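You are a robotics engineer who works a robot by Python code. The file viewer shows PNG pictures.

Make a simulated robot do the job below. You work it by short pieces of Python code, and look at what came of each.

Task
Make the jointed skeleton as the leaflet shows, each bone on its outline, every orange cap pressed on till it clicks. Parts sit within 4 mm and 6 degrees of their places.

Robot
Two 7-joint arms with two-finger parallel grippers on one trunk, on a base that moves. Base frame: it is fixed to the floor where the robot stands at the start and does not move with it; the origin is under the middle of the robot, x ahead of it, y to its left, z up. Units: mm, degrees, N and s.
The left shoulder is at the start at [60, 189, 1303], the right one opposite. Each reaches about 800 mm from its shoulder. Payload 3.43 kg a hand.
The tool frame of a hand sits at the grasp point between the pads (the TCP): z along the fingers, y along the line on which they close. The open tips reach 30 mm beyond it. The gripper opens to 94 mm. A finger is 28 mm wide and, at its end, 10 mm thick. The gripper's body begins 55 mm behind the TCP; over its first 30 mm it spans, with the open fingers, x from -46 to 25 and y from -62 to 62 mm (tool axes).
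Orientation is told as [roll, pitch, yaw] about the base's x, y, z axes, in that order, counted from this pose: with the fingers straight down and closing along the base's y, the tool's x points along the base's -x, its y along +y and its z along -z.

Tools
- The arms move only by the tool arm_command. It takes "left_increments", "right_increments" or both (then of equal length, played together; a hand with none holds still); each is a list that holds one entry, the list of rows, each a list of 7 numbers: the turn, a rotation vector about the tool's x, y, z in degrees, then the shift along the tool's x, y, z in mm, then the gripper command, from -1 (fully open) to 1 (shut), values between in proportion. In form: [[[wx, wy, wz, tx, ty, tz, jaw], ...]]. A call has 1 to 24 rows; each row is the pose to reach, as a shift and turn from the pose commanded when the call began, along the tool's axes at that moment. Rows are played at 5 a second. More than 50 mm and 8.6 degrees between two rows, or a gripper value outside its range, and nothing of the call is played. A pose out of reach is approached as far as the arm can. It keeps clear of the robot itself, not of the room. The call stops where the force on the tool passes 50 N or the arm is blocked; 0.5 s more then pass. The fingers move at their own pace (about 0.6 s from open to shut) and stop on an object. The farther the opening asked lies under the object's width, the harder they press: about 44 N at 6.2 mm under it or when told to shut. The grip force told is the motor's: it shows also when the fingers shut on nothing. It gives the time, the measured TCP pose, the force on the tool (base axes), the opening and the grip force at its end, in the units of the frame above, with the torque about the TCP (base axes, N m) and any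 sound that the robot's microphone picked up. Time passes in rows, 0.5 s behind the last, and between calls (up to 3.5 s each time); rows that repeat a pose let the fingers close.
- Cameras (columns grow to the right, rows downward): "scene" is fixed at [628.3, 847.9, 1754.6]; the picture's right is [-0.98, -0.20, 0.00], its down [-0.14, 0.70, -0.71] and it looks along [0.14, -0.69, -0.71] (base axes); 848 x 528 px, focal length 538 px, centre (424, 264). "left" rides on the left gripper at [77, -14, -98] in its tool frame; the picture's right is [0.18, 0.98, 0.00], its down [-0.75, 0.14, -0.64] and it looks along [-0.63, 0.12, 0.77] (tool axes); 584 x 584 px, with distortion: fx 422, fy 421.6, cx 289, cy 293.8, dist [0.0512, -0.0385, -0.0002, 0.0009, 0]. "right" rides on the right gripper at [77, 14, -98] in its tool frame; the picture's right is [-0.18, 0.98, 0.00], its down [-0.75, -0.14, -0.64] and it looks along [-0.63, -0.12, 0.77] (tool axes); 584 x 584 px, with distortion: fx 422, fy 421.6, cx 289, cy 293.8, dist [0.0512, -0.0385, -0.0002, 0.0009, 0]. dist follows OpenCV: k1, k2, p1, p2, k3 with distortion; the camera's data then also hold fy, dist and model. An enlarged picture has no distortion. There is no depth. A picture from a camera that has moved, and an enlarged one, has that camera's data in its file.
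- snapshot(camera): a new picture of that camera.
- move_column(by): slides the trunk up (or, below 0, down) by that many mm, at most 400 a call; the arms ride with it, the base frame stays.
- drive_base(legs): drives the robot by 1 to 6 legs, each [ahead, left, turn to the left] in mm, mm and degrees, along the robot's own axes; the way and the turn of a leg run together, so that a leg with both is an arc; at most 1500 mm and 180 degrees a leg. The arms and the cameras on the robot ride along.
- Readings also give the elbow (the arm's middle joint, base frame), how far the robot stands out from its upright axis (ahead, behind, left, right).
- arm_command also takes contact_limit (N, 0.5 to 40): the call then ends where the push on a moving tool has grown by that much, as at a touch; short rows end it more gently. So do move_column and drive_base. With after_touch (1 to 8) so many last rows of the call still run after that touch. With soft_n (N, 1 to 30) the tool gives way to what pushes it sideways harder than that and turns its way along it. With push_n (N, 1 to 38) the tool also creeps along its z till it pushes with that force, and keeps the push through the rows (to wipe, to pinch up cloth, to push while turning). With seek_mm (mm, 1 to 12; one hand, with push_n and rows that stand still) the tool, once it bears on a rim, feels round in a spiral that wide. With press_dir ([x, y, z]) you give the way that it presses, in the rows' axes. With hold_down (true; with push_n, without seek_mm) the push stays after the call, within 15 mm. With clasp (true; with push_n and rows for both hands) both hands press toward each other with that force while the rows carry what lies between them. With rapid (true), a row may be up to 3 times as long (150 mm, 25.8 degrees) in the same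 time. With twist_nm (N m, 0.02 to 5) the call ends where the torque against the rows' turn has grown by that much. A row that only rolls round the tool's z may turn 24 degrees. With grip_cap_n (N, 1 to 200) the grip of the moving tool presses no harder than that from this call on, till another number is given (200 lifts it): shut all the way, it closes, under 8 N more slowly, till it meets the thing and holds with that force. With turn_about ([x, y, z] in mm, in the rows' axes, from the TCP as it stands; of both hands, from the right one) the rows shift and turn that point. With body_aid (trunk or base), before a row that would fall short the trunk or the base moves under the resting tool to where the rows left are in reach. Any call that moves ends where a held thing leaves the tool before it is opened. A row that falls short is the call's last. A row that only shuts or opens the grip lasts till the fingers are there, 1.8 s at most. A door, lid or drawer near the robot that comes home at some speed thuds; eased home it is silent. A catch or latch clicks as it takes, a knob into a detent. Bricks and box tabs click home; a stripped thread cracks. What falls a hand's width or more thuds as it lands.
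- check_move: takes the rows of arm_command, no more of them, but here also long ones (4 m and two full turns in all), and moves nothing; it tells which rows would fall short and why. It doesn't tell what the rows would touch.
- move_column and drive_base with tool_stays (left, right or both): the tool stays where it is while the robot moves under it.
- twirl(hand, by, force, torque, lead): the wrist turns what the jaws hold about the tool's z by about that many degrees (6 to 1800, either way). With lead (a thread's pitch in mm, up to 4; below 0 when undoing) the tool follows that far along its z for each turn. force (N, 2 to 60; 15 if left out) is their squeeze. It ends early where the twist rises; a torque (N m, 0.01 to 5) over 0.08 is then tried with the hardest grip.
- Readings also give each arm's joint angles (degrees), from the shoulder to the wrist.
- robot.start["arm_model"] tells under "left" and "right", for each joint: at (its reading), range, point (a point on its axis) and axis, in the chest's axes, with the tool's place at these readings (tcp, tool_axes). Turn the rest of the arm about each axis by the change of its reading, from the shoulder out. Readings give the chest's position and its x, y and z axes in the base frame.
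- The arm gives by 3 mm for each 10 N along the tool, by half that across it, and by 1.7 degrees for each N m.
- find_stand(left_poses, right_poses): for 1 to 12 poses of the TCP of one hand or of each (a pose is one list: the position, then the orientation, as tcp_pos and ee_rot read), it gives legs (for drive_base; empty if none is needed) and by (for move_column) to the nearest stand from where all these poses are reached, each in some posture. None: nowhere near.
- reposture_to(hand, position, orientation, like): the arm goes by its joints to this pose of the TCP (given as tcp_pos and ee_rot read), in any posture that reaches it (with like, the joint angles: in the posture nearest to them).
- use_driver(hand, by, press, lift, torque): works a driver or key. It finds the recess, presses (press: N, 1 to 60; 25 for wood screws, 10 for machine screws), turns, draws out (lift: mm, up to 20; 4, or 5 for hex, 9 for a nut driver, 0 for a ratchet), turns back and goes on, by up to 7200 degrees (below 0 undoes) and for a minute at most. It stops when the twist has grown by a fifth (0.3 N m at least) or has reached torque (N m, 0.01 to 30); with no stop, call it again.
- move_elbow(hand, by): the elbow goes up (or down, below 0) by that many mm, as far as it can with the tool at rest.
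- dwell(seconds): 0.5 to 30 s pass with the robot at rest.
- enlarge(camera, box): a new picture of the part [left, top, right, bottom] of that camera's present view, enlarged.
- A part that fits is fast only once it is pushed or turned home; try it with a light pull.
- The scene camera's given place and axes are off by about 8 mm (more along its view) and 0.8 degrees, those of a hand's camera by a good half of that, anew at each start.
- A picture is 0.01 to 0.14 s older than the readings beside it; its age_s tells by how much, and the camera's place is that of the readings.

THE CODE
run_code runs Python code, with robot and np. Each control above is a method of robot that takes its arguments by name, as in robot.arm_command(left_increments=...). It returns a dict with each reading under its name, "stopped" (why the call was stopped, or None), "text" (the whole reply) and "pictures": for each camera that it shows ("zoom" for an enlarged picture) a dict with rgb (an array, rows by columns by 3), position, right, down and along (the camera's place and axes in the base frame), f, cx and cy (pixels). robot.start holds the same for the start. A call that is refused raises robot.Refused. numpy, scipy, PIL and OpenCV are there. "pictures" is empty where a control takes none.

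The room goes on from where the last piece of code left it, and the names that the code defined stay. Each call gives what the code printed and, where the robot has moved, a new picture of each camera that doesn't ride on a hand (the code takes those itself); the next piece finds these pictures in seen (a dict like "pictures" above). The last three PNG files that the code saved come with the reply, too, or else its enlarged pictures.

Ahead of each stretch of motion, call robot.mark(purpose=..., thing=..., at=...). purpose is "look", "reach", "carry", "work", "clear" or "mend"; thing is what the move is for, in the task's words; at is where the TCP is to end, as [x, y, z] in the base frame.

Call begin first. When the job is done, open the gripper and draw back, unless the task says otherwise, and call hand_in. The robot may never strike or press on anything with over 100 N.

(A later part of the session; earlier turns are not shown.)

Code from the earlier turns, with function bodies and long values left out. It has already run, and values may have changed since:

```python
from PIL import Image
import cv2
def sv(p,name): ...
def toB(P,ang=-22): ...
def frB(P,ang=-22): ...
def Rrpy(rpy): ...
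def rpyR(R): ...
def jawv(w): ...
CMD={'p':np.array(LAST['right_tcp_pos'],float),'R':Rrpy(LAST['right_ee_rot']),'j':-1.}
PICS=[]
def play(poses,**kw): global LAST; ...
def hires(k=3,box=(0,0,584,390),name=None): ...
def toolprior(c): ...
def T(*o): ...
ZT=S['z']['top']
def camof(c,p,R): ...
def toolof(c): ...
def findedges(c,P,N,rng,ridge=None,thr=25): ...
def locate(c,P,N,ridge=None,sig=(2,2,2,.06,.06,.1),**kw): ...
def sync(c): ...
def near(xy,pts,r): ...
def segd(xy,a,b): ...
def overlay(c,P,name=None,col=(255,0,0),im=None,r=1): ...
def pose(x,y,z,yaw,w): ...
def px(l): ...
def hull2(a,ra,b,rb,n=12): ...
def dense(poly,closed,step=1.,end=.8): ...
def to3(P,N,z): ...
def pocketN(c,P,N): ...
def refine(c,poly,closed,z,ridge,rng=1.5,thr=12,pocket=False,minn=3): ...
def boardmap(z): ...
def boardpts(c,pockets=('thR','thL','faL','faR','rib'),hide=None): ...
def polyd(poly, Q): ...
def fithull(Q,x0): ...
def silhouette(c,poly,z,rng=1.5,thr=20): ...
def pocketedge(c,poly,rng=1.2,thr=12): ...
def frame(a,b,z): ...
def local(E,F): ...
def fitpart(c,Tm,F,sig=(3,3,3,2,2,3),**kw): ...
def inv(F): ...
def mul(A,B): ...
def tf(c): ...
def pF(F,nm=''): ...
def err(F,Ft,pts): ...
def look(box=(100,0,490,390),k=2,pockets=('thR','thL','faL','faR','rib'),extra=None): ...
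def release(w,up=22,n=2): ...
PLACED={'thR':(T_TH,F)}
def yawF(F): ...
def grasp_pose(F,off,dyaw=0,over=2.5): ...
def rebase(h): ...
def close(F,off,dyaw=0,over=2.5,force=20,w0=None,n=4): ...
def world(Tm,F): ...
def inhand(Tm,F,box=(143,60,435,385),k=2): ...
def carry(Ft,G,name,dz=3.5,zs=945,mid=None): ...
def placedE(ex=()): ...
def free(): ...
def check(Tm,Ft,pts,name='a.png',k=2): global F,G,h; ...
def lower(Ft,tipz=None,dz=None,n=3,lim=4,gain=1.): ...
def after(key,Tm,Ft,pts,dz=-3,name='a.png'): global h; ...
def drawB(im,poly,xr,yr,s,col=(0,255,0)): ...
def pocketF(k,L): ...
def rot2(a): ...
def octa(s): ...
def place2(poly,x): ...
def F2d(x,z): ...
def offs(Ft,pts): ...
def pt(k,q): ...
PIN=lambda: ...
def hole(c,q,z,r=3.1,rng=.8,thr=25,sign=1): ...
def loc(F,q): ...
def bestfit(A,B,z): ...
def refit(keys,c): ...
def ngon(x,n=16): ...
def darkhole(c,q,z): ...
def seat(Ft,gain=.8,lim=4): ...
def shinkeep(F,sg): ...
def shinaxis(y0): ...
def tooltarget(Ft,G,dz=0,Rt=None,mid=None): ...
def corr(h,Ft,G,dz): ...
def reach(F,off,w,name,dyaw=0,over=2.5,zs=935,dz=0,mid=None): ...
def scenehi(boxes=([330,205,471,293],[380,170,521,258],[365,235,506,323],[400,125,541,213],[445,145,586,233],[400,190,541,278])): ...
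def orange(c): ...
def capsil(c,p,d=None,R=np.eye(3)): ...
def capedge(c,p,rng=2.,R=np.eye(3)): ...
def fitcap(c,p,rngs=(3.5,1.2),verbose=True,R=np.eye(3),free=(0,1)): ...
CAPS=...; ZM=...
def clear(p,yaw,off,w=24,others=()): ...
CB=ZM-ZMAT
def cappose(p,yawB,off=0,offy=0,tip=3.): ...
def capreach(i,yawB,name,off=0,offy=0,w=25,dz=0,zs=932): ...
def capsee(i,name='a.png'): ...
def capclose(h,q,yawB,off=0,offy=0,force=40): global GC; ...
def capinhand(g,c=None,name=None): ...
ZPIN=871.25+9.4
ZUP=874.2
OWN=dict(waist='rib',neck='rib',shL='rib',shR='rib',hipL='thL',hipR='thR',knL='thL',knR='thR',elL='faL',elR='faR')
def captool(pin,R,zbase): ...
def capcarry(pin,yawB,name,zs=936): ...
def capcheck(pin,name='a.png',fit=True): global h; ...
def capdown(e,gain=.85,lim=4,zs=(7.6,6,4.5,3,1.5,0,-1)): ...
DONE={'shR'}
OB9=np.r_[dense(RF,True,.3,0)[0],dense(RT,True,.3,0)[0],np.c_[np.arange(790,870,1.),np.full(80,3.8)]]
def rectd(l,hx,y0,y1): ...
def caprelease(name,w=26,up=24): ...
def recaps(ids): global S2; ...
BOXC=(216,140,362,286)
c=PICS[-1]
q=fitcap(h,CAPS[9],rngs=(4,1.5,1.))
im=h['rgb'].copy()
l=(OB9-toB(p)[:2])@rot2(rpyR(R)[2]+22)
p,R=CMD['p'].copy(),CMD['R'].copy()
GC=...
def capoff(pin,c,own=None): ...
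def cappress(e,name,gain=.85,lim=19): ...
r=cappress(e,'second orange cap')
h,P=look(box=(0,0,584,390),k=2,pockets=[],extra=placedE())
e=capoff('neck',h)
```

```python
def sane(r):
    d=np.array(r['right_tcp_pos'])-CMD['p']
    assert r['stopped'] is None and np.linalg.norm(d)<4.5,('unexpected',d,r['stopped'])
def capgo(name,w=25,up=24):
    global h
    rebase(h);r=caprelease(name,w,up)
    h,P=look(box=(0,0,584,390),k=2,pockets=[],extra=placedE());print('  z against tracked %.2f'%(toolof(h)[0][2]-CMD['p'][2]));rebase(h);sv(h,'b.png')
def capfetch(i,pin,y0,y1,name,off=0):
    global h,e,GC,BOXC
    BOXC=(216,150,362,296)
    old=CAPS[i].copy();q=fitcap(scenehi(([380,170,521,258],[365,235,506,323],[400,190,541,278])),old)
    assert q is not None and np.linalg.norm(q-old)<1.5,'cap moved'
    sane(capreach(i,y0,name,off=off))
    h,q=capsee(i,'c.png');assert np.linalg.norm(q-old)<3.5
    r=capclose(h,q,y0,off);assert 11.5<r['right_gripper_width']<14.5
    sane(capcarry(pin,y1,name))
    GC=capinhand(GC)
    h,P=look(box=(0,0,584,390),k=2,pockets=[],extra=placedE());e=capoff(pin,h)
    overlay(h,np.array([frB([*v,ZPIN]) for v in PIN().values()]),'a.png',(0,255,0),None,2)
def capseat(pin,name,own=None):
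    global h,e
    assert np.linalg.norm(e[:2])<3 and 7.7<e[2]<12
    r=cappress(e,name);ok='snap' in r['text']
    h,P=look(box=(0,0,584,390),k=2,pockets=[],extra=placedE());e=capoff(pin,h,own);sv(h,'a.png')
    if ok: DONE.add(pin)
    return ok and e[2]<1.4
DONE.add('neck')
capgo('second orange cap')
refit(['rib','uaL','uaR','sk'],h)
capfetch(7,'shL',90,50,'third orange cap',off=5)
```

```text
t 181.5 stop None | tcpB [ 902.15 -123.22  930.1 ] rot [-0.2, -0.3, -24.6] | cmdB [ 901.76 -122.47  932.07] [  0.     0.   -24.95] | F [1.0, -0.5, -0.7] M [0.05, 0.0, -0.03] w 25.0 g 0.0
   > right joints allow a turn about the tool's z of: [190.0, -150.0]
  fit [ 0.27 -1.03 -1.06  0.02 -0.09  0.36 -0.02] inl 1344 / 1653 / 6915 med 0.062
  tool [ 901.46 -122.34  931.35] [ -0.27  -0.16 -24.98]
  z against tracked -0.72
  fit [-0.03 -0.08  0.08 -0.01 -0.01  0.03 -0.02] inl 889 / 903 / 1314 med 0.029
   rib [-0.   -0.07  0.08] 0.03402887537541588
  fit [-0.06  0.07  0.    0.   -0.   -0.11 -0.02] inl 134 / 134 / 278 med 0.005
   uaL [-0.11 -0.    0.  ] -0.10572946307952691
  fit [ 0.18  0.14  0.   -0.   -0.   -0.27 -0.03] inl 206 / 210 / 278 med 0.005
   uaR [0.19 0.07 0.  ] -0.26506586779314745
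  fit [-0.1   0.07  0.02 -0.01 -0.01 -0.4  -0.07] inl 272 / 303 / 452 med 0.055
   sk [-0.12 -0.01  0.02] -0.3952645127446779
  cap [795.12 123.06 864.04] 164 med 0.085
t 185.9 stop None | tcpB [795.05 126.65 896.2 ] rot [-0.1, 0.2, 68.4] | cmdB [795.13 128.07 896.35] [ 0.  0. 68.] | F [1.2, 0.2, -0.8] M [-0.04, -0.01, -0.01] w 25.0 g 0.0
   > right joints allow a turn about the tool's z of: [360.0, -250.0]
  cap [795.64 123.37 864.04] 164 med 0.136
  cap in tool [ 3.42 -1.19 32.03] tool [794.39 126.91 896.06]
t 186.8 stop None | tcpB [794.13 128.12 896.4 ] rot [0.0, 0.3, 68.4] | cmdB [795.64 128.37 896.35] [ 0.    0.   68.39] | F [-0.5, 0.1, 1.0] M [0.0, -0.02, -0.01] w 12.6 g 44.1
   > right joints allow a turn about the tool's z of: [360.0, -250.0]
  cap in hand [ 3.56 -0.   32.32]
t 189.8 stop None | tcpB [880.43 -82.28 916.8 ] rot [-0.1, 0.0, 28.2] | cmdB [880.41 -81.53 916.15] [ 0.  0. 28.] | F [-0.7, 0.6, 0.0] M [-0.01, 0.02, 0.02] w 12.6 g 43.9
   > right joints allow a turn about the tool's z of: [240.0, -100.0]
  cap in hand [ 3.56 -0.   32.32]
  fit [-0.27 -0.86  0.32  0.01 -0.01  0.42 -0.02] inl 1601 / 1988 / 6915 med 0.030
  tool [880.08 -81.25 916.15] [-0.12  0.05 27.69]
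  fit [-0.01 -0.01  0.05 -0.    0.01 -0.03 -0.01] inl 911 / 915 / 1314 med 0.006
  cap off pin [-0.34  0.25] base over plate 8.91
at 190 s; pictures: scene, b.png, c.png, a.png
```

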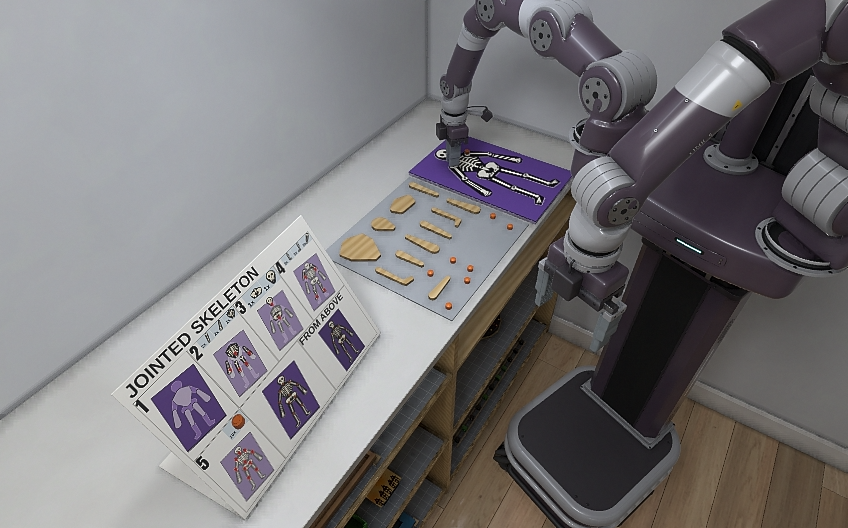

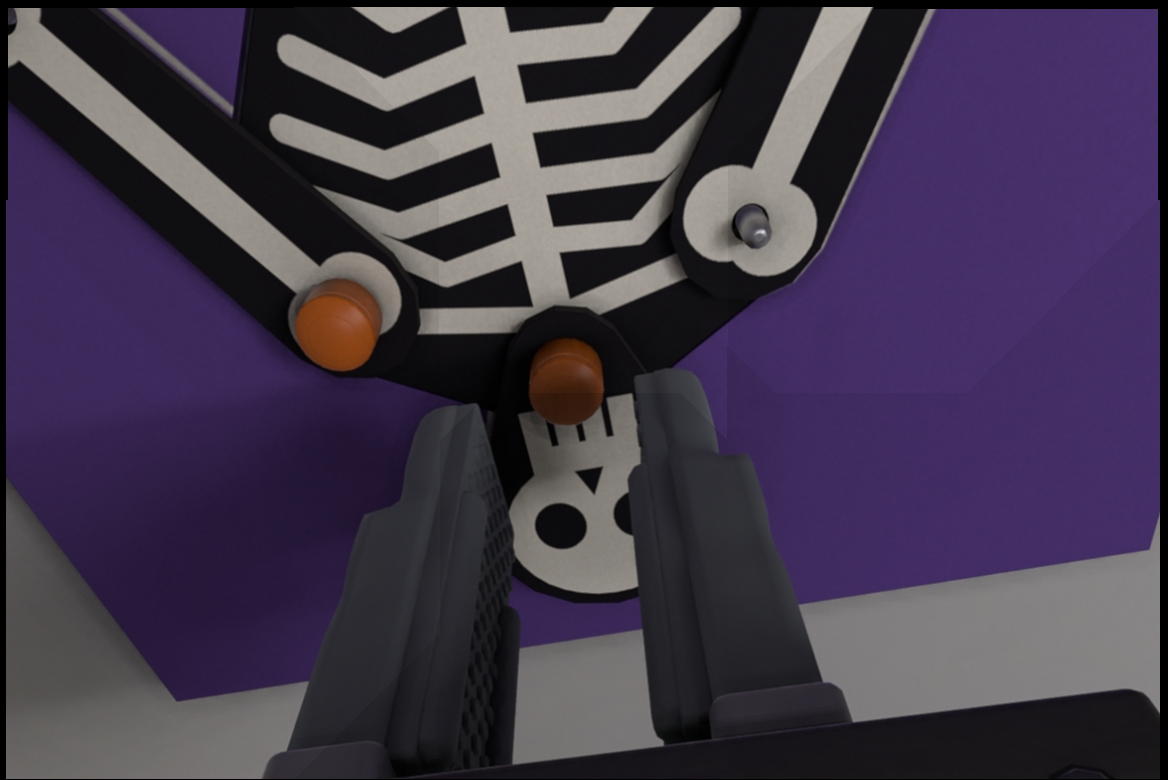

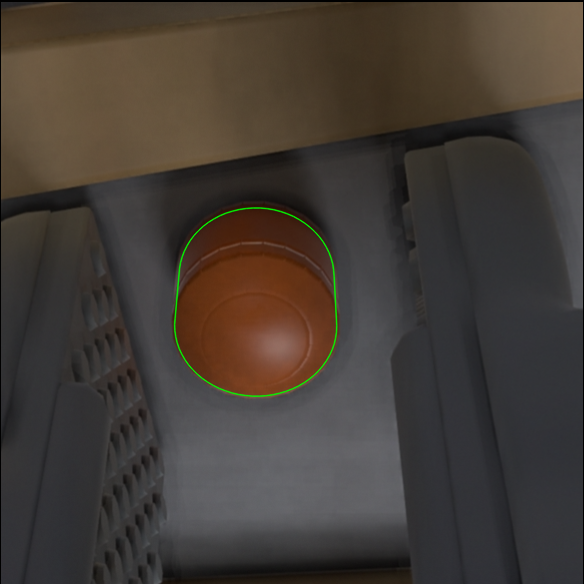

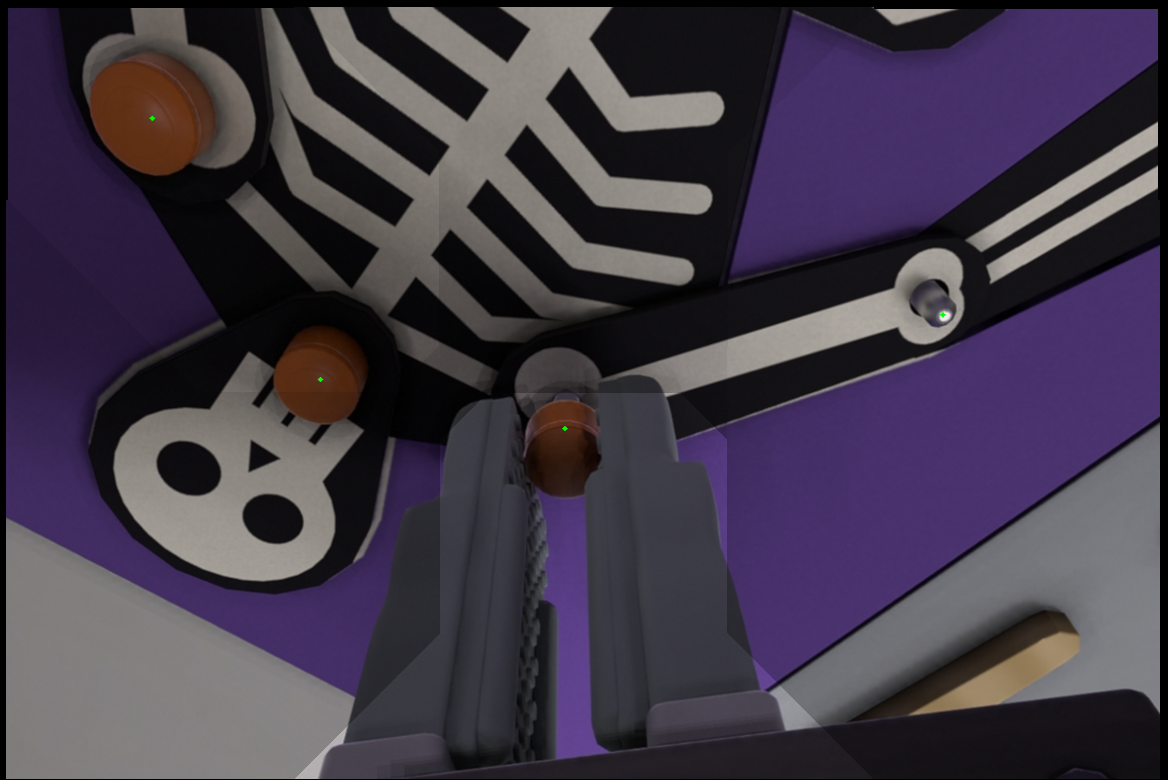

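```python
if capseat('shL','third orange cap'):
    capgo('third orange cap')
    refit(['rib','faL'],h)
    capfetch(1,'elL',10,0,'fourth orange cap')
```

```text
t 192.5 stop stopped in row 10 (right hand): the force on the tool changed by as much as was asked; the commanded pose now lies on the row's line, as far along as the tool got | tcpB [881.3  -82.03 906.6 ] rot [0.0, 0.1, 28.1] | cmdB [881.3  -82.03 906.6 ] [ 0.    0.   27.69] | F [-1.2, 0.8, 2.5] M [-0.01, 0.02, -0.02] w 12.6 g 43.6
   > right joints allow a turn about the tool's z of: [240.0, -100.0]
   > heard: snap
   > stopped in row 10 (right hand): the force on the tool changed by as much as was asked; the commanded pose now lies on the row's line, as far along as the tool got
  fit [ 0.09 -0.64  0.55  0.01 -0.11  0.23 -0.02] inl 1189 / 1899 / 6915 med 0.114
  tool [880.83 -81.36 906.12] [ 0.    0.2  27.87]
  fit [-0.17 -0.27  0.04 -0.01  0.02 -0.47 -0.01] inl 914 / 920 / 1314 med 0.008
  cap off pin [0.09 0.57] base over plate -1.09
t 194.4 stop None | tcpB [880.59 -80.27 929.8 ] rot [0.0, 0.1, 28.1] | cmdB [880.83 -81.36 930.12] [ 0.    0.   27.87] | F [0.1, -0.4, 0.5] M [-0.02, -0.01, -0.04] w 24.8 g 0.1
   > right joints allow a turn about the tool's z of: [240.0, -100.0]
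  fit [ 0.83 -0.04  0.69  0.03 -0.08  0.13 -0.02] inl 1298 / 2030 / 6915 med 0.109
  tool [879.83 -81.22 928.5 ] [-0.06  0.2  27.93]
  z against tracked -1.63
  fit [-0.17 -0.23  0.03 -0.   -0.   -0.45 -0.02] inl 896 / 899 / 1314 med 0.008
   rib [-0.07 -0.45  0.04] -0.4506300510367609
  fit [-0.1   0.33  0.    0.   -0.   -0.46  0.  ] inl 211 / 214 / 560 med 0.008
   faL [-0.32 -0.11  0.  ] -0.45630096497842487
  cap [692.12 236.54 864.04] 164 med 0.079
t 197.8 stop None | tcpB [693.63 236.46 896.3 ] rot [-0.1, -0.3, -12.0] | cmdB [692.14 236.56 896.35] [  0.   0. -12.] | F [0.9, -0.3, 0.3] M [0.01, 0.01, 0.01] w 24.8 g 0.1
   > right joints allow a turn about the tool's z of: [150.0, -190.0]
  cap [693.14 236.83 864.04] 171 med 0.072
  cap in tool [ 0.47  0.84 32.17] tool [693.62 236.15 896.21]
t 199.0 stop None | tcpB [694.15 236.23 896.2 ] rot [-0.1, -0.2, -12.0] | cmdB [693.62 236.15 896.21] [  0.     0.   -11.97] | F [0.0, 0.3, -0.1] M [0.0, -0.03, -0.01] w 12.5 g 44.1
   > right joints allow a turn about the tool's z of: [150.0, -190.0]
  cap in hand [ 0.36  0.   32.17]
t 202.1 stop None | tcpB [822.01 -50.33 917.3 ] rot [-0.2, 0.0, -21.8] | cmdB [822.95 -49.8  916.  ] [  0.   0. -22.] | F [0.1, -0.6, 0.8] M [0.02, -0.03, 0.0] w 12.5 g 44.0
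   > right joints allow a turn about the tool's z of: [190.0, -150.0]
  cap in hand [ 0.35  0.   32.17]
  fit [-0.01 -0.28  0.61  0.08  0.01  0.2  -0.05] inl 1602 / 2081 / 6915 med 0.058
  tool [821.98 -49.57 916.19] [ -0.24   0.04 -22.06]
  fit [ 0.12 -0.03 -0.24  0.    0.   -0.07  0.02] inl 350 / 351 / 560 med 0.006
  cap off pin [-1.1   0.14] base over plate 9.37
at 202 s; pictures: scene, b.png, c.png, a.png
```

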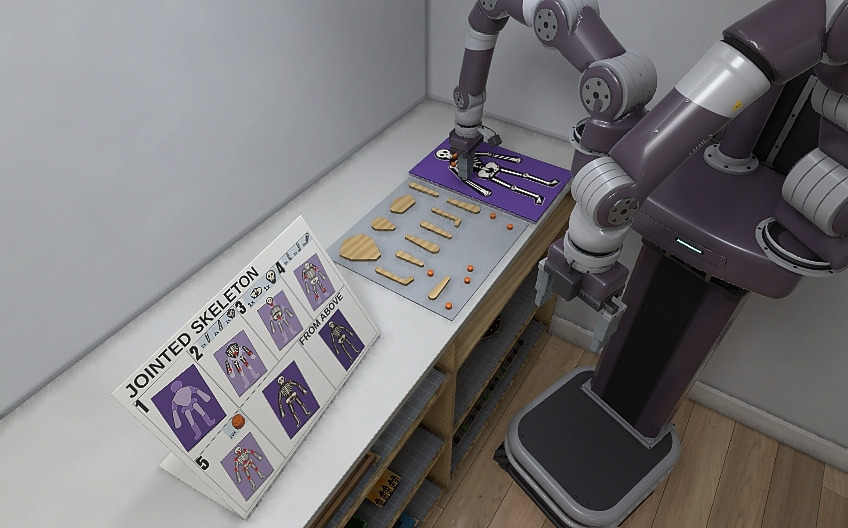

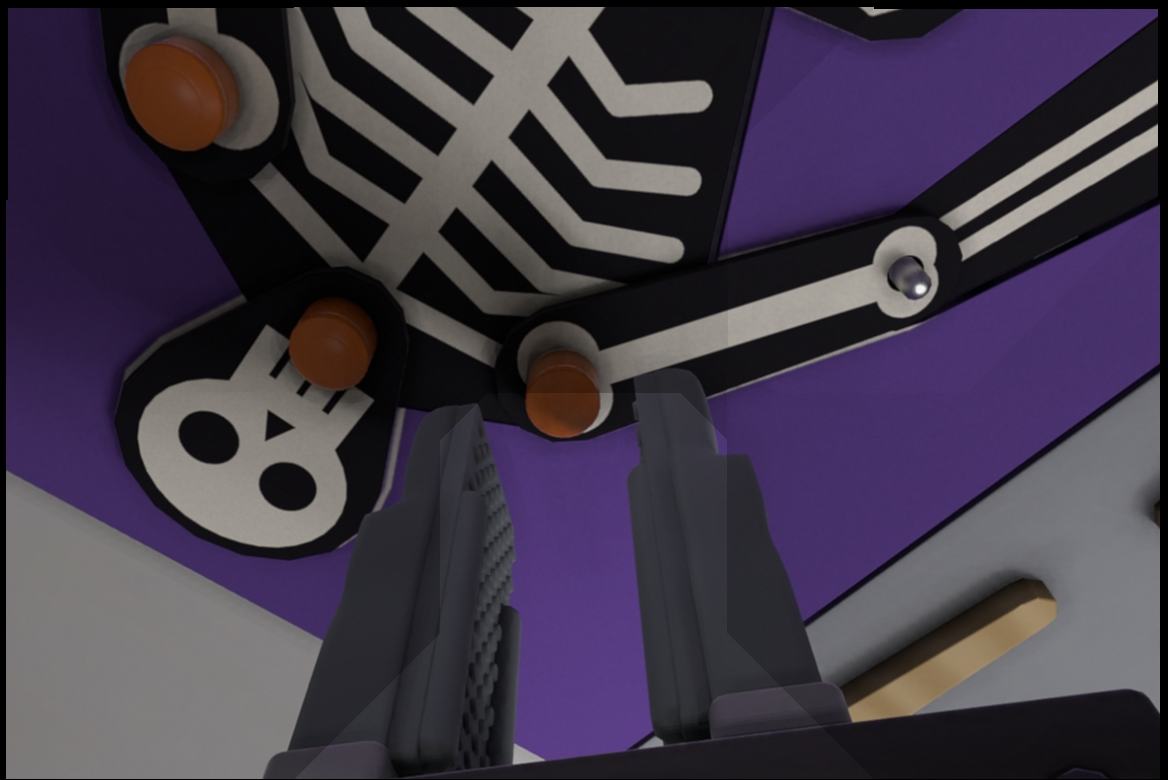

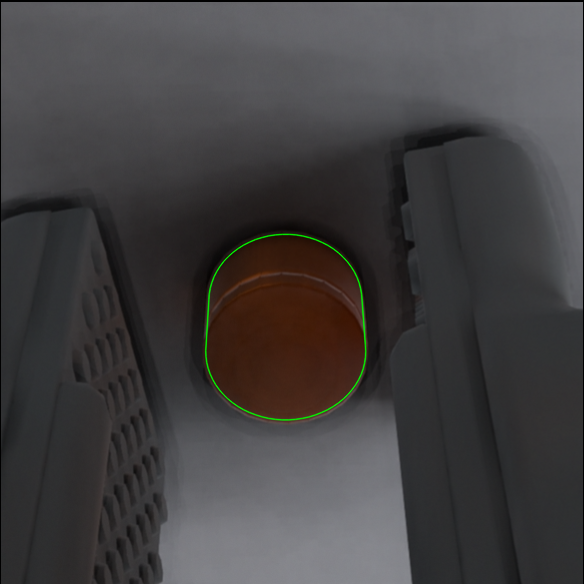

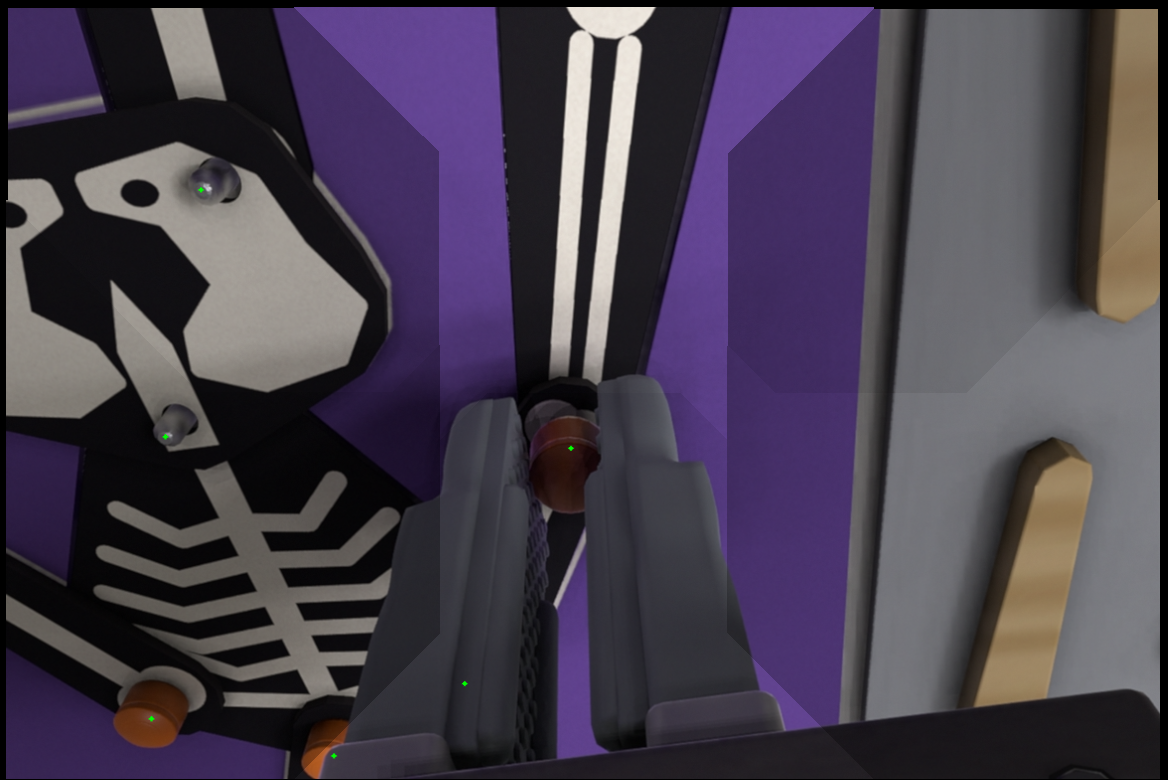

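```python
cc=[c for c in PICS if 'raw' in c and np.linalg.norm(toB(c['tcp'])-[880.59,-80.27,929.8])<.5][0]
hc=locate(cc,*world(*PLACED['rib']),sig=(2,2,2,.06,.06,1))
im=hc['rgb'].copy()
for k in ('shR','neck','shL'):
    q=fitcap(hc,frB([*PIN()[k],ZUP+CB+.7]),free=(2,),rngs=(2,1));print(k,'base over plate',q[2]-CB-ZUP)
    cv2.polylines(im,[np.round(capsil(hc,q)*8).astype(np.int32)],True,(0,255,0),1,cv2.LINE_AA,3)
Image.fromarray(im[0:480,60:700]).resize((1280,960),Image.BICUBIC).save('a.png')
```

```text
fit [ 0.84 -0.03  0.78 -0.    0.    0.11 -0.02] inl 896 / 898 / 1314 med 0.005
  tool [879.8  -81.27 928.4 ] [-0.07  0.11 27.94]
  cap [ 876.46 -160.38  876.06] 163 med 0.239
shR base over plate 1.1783851243106938
  cap [ 897.2  -123.03  874.99] 143 med 0.544
neck base over plate 0.10916743362440684
  cap [878.35 -84.7  875.21] 158 med 0.133
shL base over plate 0.322656667379988
at 202 s; pictures: a.png
```

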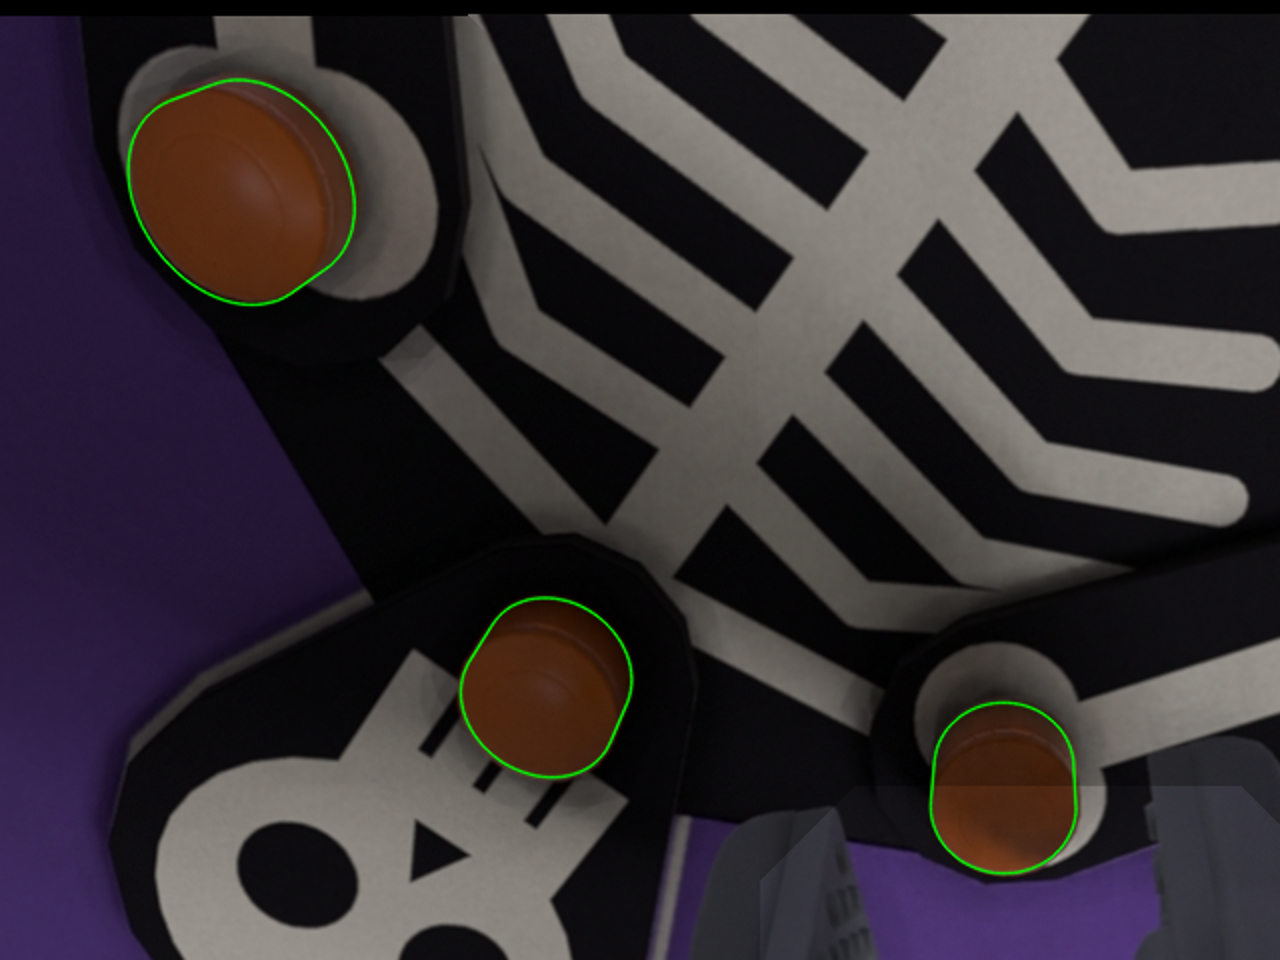

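```python
if capseat('elL','fourth orange cap'):
    capgo('fourth orange cap')
    refit(['rib','pv','thL'],h)
    capfetch(0,'elR',-8,0,'fifth orange cap')
```

```text
t 204.7 stop stopped in row 10 (right hand): the force on the tool changed by as much as was asked; the commanded pose now lies on the row's line, as far along as the tool got | tcpB [823.31 -50.35 906.7 ] rot [-0.2, 0.0, -21.8] | cmdB [823.31 -50.35 906.7 ] [  0.     0.   -22.06] | F [0.3, -0.2, 2.7] M [0.0, -0.02, -0.02] w 12.5 g 44.3
   > right joints allow a turn about the tool's z of: [190.0, -150.0]
   > heard: snap
   > stopped in row 10 (right hand): the force on the tool changed by as much as was asked; the commanded pose now lies on the row's line, as far along as the tool got
  fit [-0.65 -0.73  0.8  -0.05  0.06  0.13 -0.05] inl 1551 / 1873 / 6915 med 0.042
  tool [824.2  -50.01 906.25] [ -0.07   0.   -21.95]
  fit [ 0.74 -0.46 -0.22  0.    0.   -0.18  0.02] inl 338 / 338 / 560 med 0.006
  cap off pin [0.43 0.05] base over plate -0.58
t 206.4 stop None | tcpB [822.96 -49.74 930.8 ] rot [-0.2, 0.0, -21.8] | cmdB [824.2  -50.01 930.25] [  0.     0.   -21.95] | F [-0.1, 0.4, -0.4] M [-0.01, 0.03, 0.02] w 24.8 g 0.1
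   > right joints allow a turn about the tool's z of: [190.0, -150.0]
  fit [-0.36 -0.46  0.92  0.04  0.07  0.11 -0.05] inl 1606 / 2114 / 6915 med 0.061
  tool [823.08 -49.48 928.89] [ -0.17   0.01 -21.95]
  z against tracked -1.36
  fit [ 0.03 -0.01 -0.03  0.    0.01  0.05 -0.06] inl 830 / 845 / 1314 med 0.017
   rib [ 0.03  0.02 -0.03] 0.05179956016308651
  fit [-0.3  -0.5   0.   -0.    0.   -0.26 -0.02] inl 479 / 482 / 557 med 0.013
   pv [-0.1  -0.67  0.  ] -0.2571903313622812
  fit [-0.07 -0.1   0.    0.    0.    0.32  0.  ] inl 34 / 37 / 345 med 0.008
   thL [0.   0.09 0.  ] 0.31879498075849
  cap [714.52 300.27 864.04] 163 med 0.095
t 209.5 stop None | tcpB [715.65 300.47 895.2 ] rot [-0.3, 0.1, -29.8] | cmdB [714.54 300.27 896.35] [  0.   0. -30.] | F [0.4, -0.8, 0.0] M [0.0, 0.0, 0.01] w 24.8 g 0.0
   > right joints allow a turn about the tool's z of: [120.0, -360.0]
  cap [715.71 300.93 864.04] 150 med 0.063
  cap in tool [ 0.51  0.46 31.87] tool [716.22 300.54 895.91]
t 210.7 stop None | tcpB [715.84 300.54 895.3 ] rot [-0.2, 0.0, -30.4] | cmdB [716.22 300.54 895.91] [  0.     0.   -29.85] | F [-0.9, 0.0, -0.2] M [0.02, -0.01, -0.01] w 12.7 g 44.3
   > right joints allow a turn about the tool's z of: [120.0, -360.0]
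  cap in hand [ 0.58  0.   31.87]
t 214.8 stop None | tcpB [ 817.09 -195.12  916.9 ] rot [0.1, -0.2, -22.2] | cmdB [ 821.13 -193.6   915.7 ] [  0.   0. -22.] | F [0.4, -0.3, -0.5] M [0.01, -0.03, -0.02] w 12.7 g 44.3
   > right joints allow a turn about the tool's z of: [210.0, -130.0]
  cap in hand [ 0.52  0.   31.87]
  fit [-0.61 -0.25  0.29 -0.08  0.12 -0.03 -0.05] inl 1759 / 2241 / 6915 med 0.053
  tool [ 817.57 -194.84  916.3 ] [  0.22  -0.26 -22.25]
  fit [ 0.01 -0.13 -0.38  0.   -0.    0.23  0.02] inl 373 / 373 / 560 med 0.006
  cap off pin [-3.36 -1.2 ] base over plate 9.93
at 215 s; pictures: scene, b.png, c.png, a.png
```

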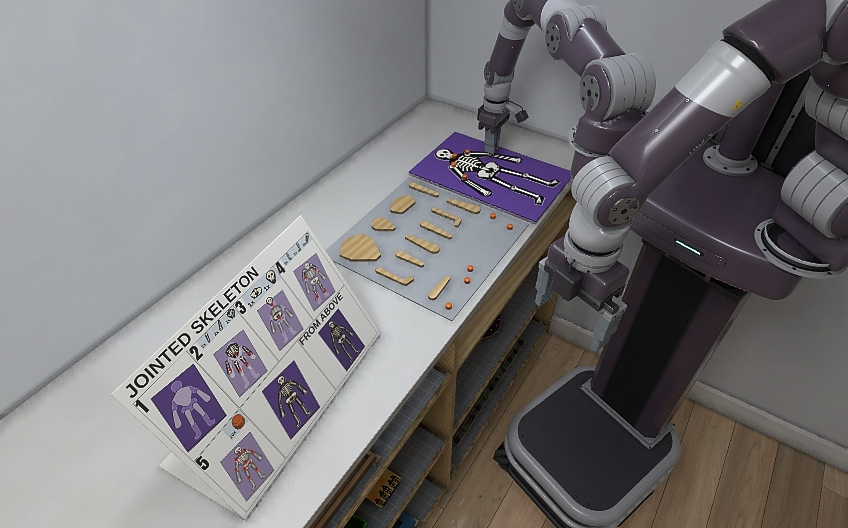

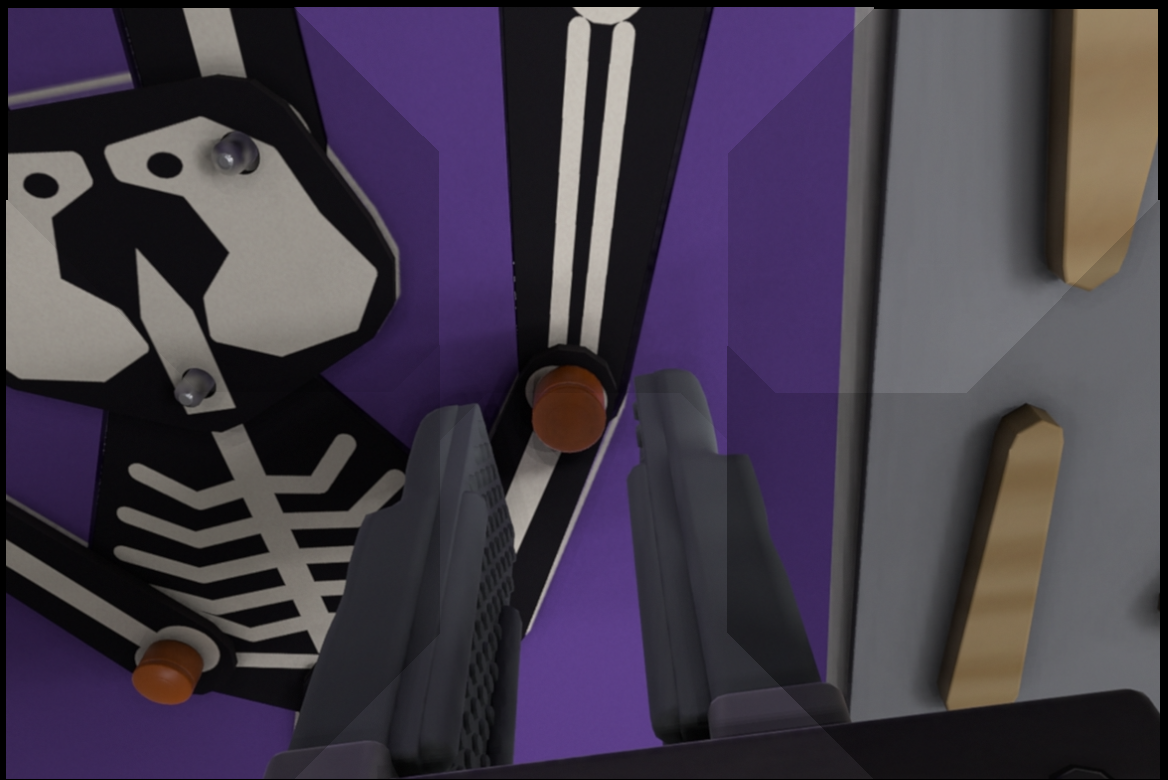

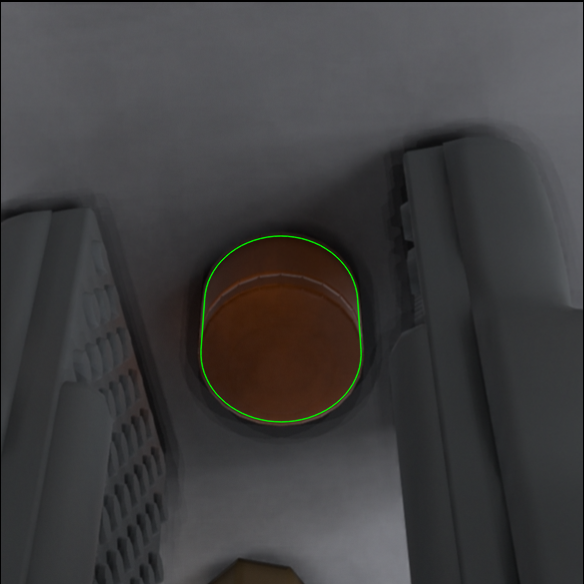

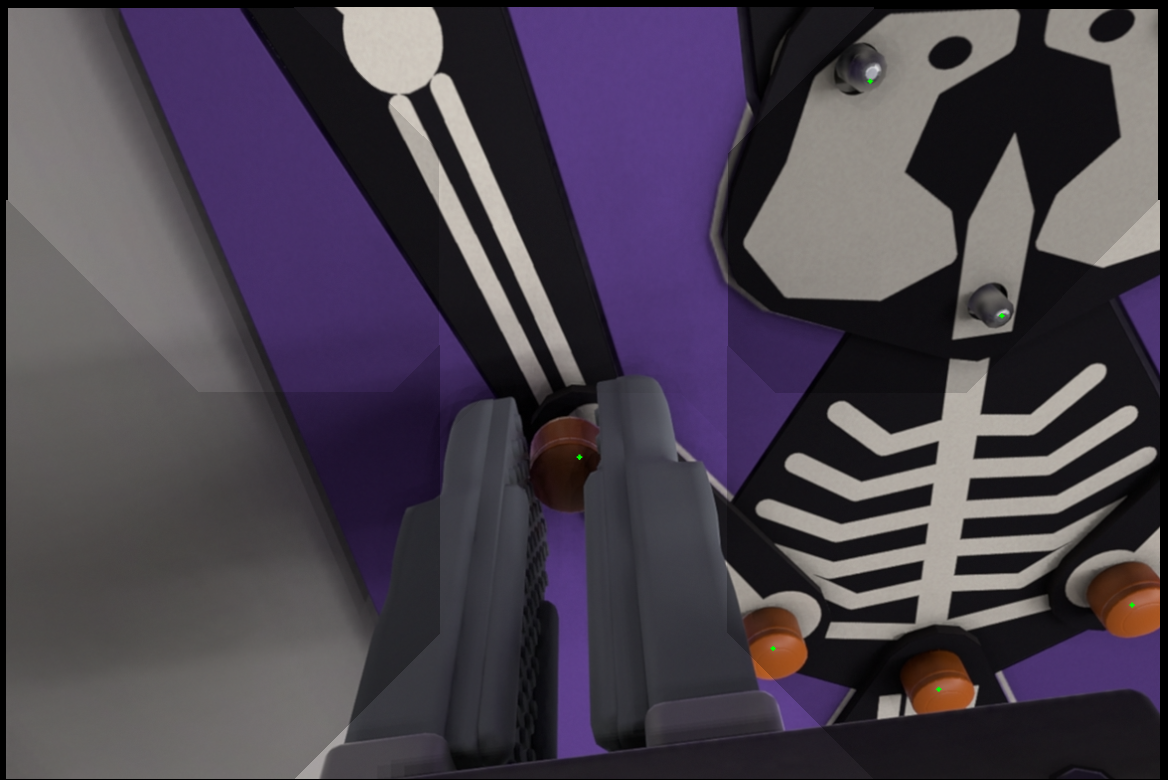

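```python
def rebase(h): CMD['p']=toolof(h)[0]
CMD['R']=Rrpy([0,0,-22.35])
def capcentre(pin,own=None,z=7.9):
    global h,e
    rebase(h);p=CMD['p']-np.r_[.92*frB(e[:2]),e[2]-z]
    play([((CMD['p']+p)/2,CMD['R'].copy(),1.),(p,CMD['R'].copy(),1.)],contact_limit=4)
    h,P=look(box=(0,0,584,390),k=2,pockets=[],extra=placedE());e=capoff(pin,h,own)
def capseat(pin,name,own=None):
    global h,e
    assert np.linalg.norm(e[:2])<5 and 7<e[2]<12
    if np.linalg.norm(e[:2])>2: capcentre(pin,own,8.2)
    assert np.linalg.norm(e[:2])<2
    r=cappress(e,name,gain=.8,lim=18);ok='snap' in r['text']
    h,P=look(box=(0,0,584,390),k=2,pockets=[],extra=placedE());e=capoff(pin,h,own);sv(h,'a.png')
    if ok: DONE.add(pin)
    return ok and e[2]<1.4
if capseat('elR','fifth orange cap'):
    capgo('fifth orange cap')
    refit(['rib','pv','faR'],h)
    capfetch(4,'waist',0,0,'sixth orange cap')
```

```text
t 215.6 stop None | tcpB [ 819.11 -193.98  916.2 ] rot [0.1, -0.2, -22.2] | cmdB [ 820.66 -193.74  914.57] [  0.     0.   -22.35] | F [-0.3, -0.9, 0.0] M [-0.01, 0.0, 0.01] w 12.7 g 43.6
   > right joints allow a turn about the tool's z of: [210.0, -130.0]
  fit [-0.51  0.07  0.86 -0.1   0.06  0.02 -0.05] inl 1761 / 2229 / 6915 med 0.053
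  tool [ 820.32 -193.73  915.17] [  0.18  -0.24 -22.28]
  fit [-0.06 -0.08 -0.26  0.    0.    0.22  0.02] inl 364 / 365 / 560 med 0.007
  cap off pin [-0.54 -0.11] base over plate 8.67
t 218.2 stop stopped in row 10 (right hand): the force on the tool changed by as much as was asked; the commanded pose now lies on the row's line, as far along as the tool got | tcpB [ 820.28 -195.02  908.1 ] rot [0.2, -0.1, -22.3] | cmdB [ 820.28 -195.02  908.1 ] [  0.     0.   -22.35] | F [0.1, 1.1, 3.4] M [0.03, 0.05, 0.02] w 12.7 g 44.1
   > right joints allow a turn about the tool's z of: [210.0, -130.0]
   > heard: snap
   > stopped in row 10 (right hand): the force on the tool changed by as much as was asked; the commanded pose now lies on the row's line, as far along as the tool got
  fit [-0.73 -0.78  0.89 -0.06  0.1  -0.02 -0.04] inl 1632 / 2057 / 6915 med 0.043
  tool [ 821.48 -193.72  906.66] [  0.23  -0.2  -22.32]
  fit [ 0.5  -0.23 -0.56  0.    0.    0.02  0.02] inl 362 / 362 / 560 med 0.007
  cap off pin [-0.02  0.03] base over plate 0.47
t 219.8 stop None | tcpB [ 822.03 -193.99  930.1 ] rot [0.1, -0.1, -22.3] | cmdB [ 821.48 -193.72  930.66] [  0.     0.   -22.35] | F [0.4, 0.4, -0.6] M [0.01, 0.01, 0.01] w 24.4 g 0.0
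   > right joints allow a turn about the tool's z of: [210.0, -130.0]
  fit [ 0.02 -0.64 -0.13 -0.01  0.02  0.09 -0.04] inl 1873 / 2378 / 6915 med 0.051
  tool [ 821.52 -193.37  930.22] [  0.09  -0.15 -22.42]
  z against tracked -0.44
  fit [ 0.   -0.05 -0.03  0.01  0.03 -0.02 -0.06] inl 1124 / 1131 / 1314 med 0.013
   rib [ 0.02 -0.05 -0.04] -0.017833183914969908
  fit [ 0.03  0.32  0.03  0.01 -0.01 -0.   -0.02] inl 358 / 358 / 557 med 0.027
   pv [-0.1   0.31  0.03] -0.0018596329995190786
  fit [ 0.25 -0.03 -0.    0.    0.   -0.03  0.02] inl 357 / 358 / 560 med 0.006
   faR [ 0.25  0.04 -0.  ] -0.026226384470172448
  cap [629.2  362.75 864.04] 164 med 0.050
t 224.7 stop None | tcpB [628.26 361.15 895.  ] rot [-0.2, 0.0, -21.9] | cmdB [629.21 362.75 896.35] [  0.   0. -22.] | F [0.1, 0.1, -0.2] M [0.01, -0.02, 0.02] w 24.4 g 0.1
   > right joints allow a turn about the tool's z of: [270.0, -230.0]
  cap [630.26 362.59 864.04] 165 med 0.120
  cap in tool [-1.8   0.54 31.91] tool [628.49 362.13 895.95]
t 225.6 stop None | tcpB [629.86 361.47 894.8 ] rot [-0.2, 0.1, -21.9] | cmdB [630.26 362.59 896.35] [  0.   0. -22.] | F [0.8, -0.6, -0.7] M [0.01, -0.03, 0.0] w 12.8 g 44.2
   > right joints allow a turn about the tool's z of: [270.0, -230.0]
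  cap in hand [-1.79  0.   32.32]
t 230.3 stop None | tcpB [ 805.56 -120.4   915.3 ] rot [-0.2, 0.1, -21.9] | cmdB [ 805.52 -120.87  916.15] [  0.   0. -22.] | F [0.7, 0.1, 0.1] M [0.0, -0.03, -0.02] w 12.8 g 44.5
   > right joints allow a turn about the tool's z of: [200.0, -140.0]
  cap in hand [-1.77 -0.   32.32]
  fit [-0.27 -0.58 -0.16  0.16 -0.05 -0.   -0.01] inl 1567 / 2039 / 6915 med 0.054
  tool [ 805.64 -120.14  915.24] [ -0.36   0.12 -21.89]
  fit [ 0.15  0.23 -0.08 -0.02 -0.01  0.35 -0.07] inl 231 / 234 / 1314 med 0.016
  cap off pin [-0.02  0.57] base over plate 8.13
at 230 s; pictures: scene, b.png, c.png, a.png
```

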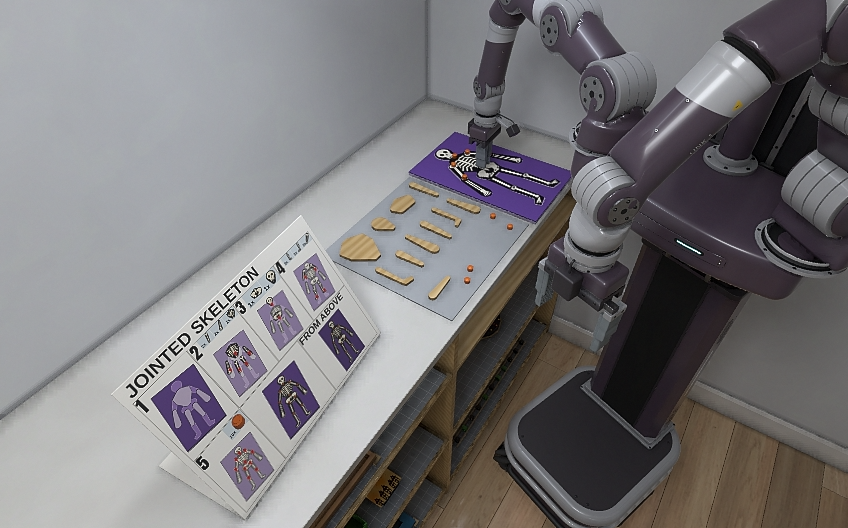

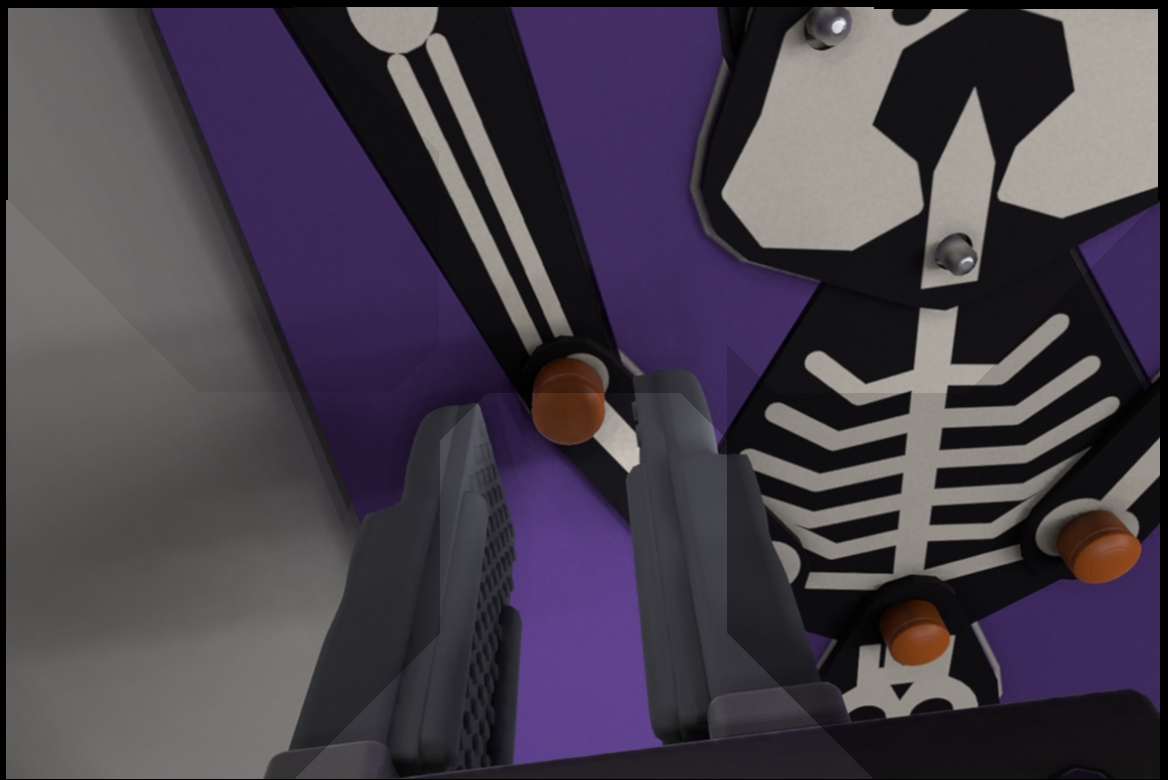

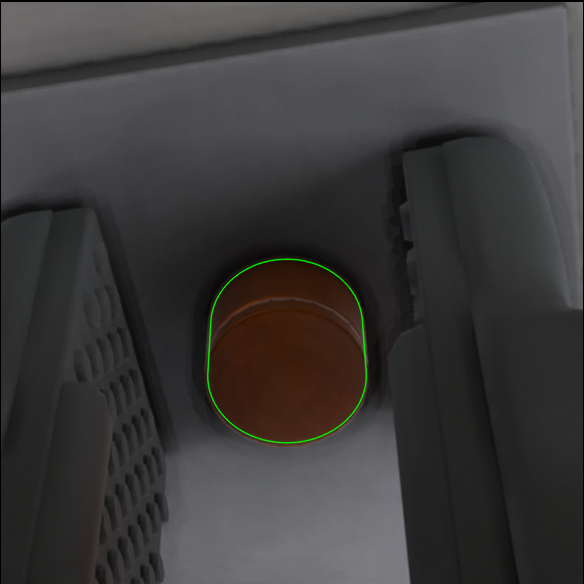

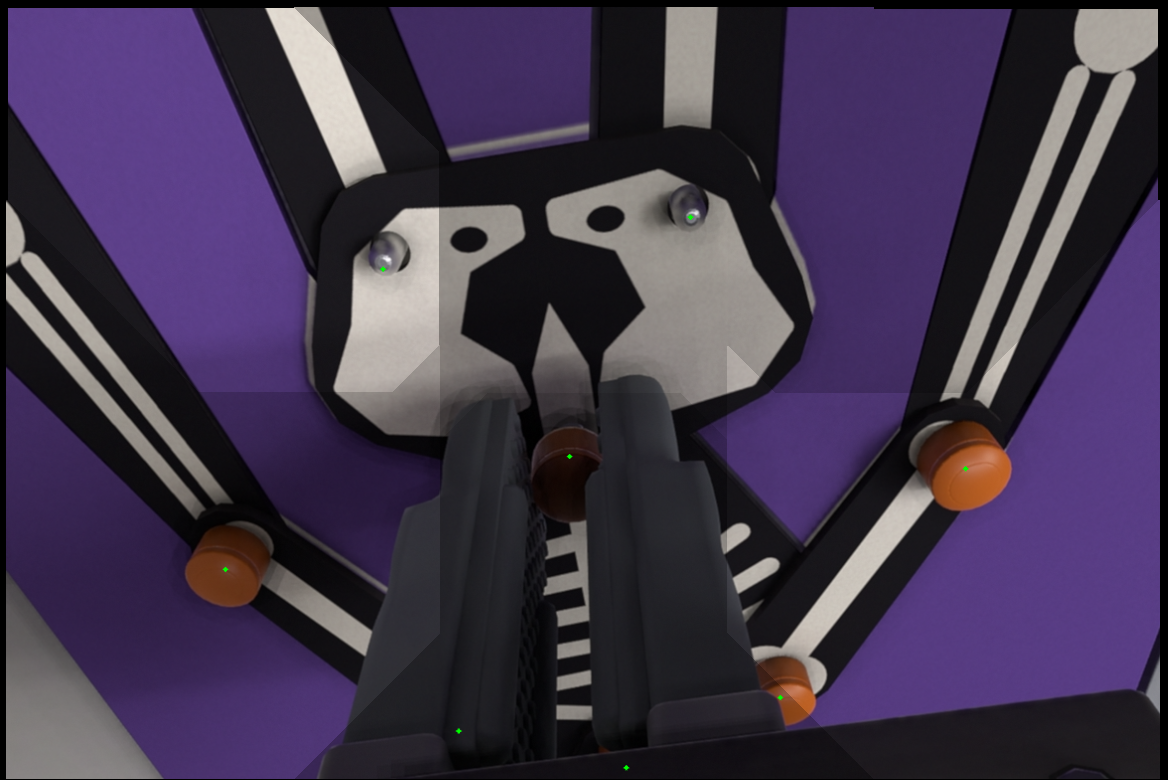

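```python
if capseat('waist','sixth orange cap'):
    capgo('sixth orange cap')
    refit(['pv'],h)
    c=hires(4,box=(170,30,400,176));hp=camof(c,*toolof(h))
    im=overlay(hp,np.array([frB([*v,ZPIN]) for v in PIN().values()]),None,(0,255,0),None,1)
    Image.fromarray(im).resize((im.shape[1]*2,im.shape[0]*2),Image.BICUBIC).save('a.png')
```

```text
t 233.0 stop stopped in row 10 (right hand): the force on the tool changed by as much as was asked; the commanded pose now lies on the row's line, as far along as the tool got | tcpB [ 806.42 -122.53  907.1 ] rot [-0.2, 0.0, -21.8] | cmdB [ 806.42 -122.53  907.1 ] [  0.   0. -22.] | F [-0.4, 0.3, 3.5] M [0.02, -0.03, 0.01] w 12.8 g 43.9
   > right joints allow a turn about the tool's z of: [200.0, -140.0]
   > heard: snap
   > stopped in row 10 (right hand): the force on the tool changed by as much as was asked; the commanded pose now lies on the row's line, as far along as the tool got
  fit [-0.64 -1.75  0.51  0.28 -0.09 -0.13 -0.  ] inl 1364 / 1902 / 6915 med 0.086
  tool [ 806.09 -120.8   906.23] [ -0.43   0.06 -21.71]
  fit [ 0.01  0.27 -0.03 -0.03 -0.01  0.77 -0.06] inl 236 / 249 / 1314 med 0.023
  cap off pin [0.62 0.26] base over plate -0.93
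t 234.6 stop None | tcpB [ 804.96 -119.99  929.2 ] rot [-0.2, 0.0, -21.9] | cmdB [ 806.09 -120.8   930.23] [  0.   0. -22.] | F [0.0, -0.1, 0.2] M [0.01, 0.03, 0.01] w 24.9 g 0.0
   > right joints allow a turn about the tool's z of: [200.0, -140.0]
  fit [-0.37 -0.12 -0.13  0.22 -0.05 -0.05 -0.02] inl 1549 / 2407 / 6915 med 0.086
  tool [ 805.7  -119.75  929.33] [ -0.43   0.01 -21.85]
  z against tracked -0.90
  fit [-0.1  -0.23  0.03 -0.01  0.    0.03 -0.02] inl 497 / 499 / 557 med 0.016
   pv [-0.   -0.24  0.03] 0.02507045025439325
at 235 s; pictures: scene, b.png, a.png
```

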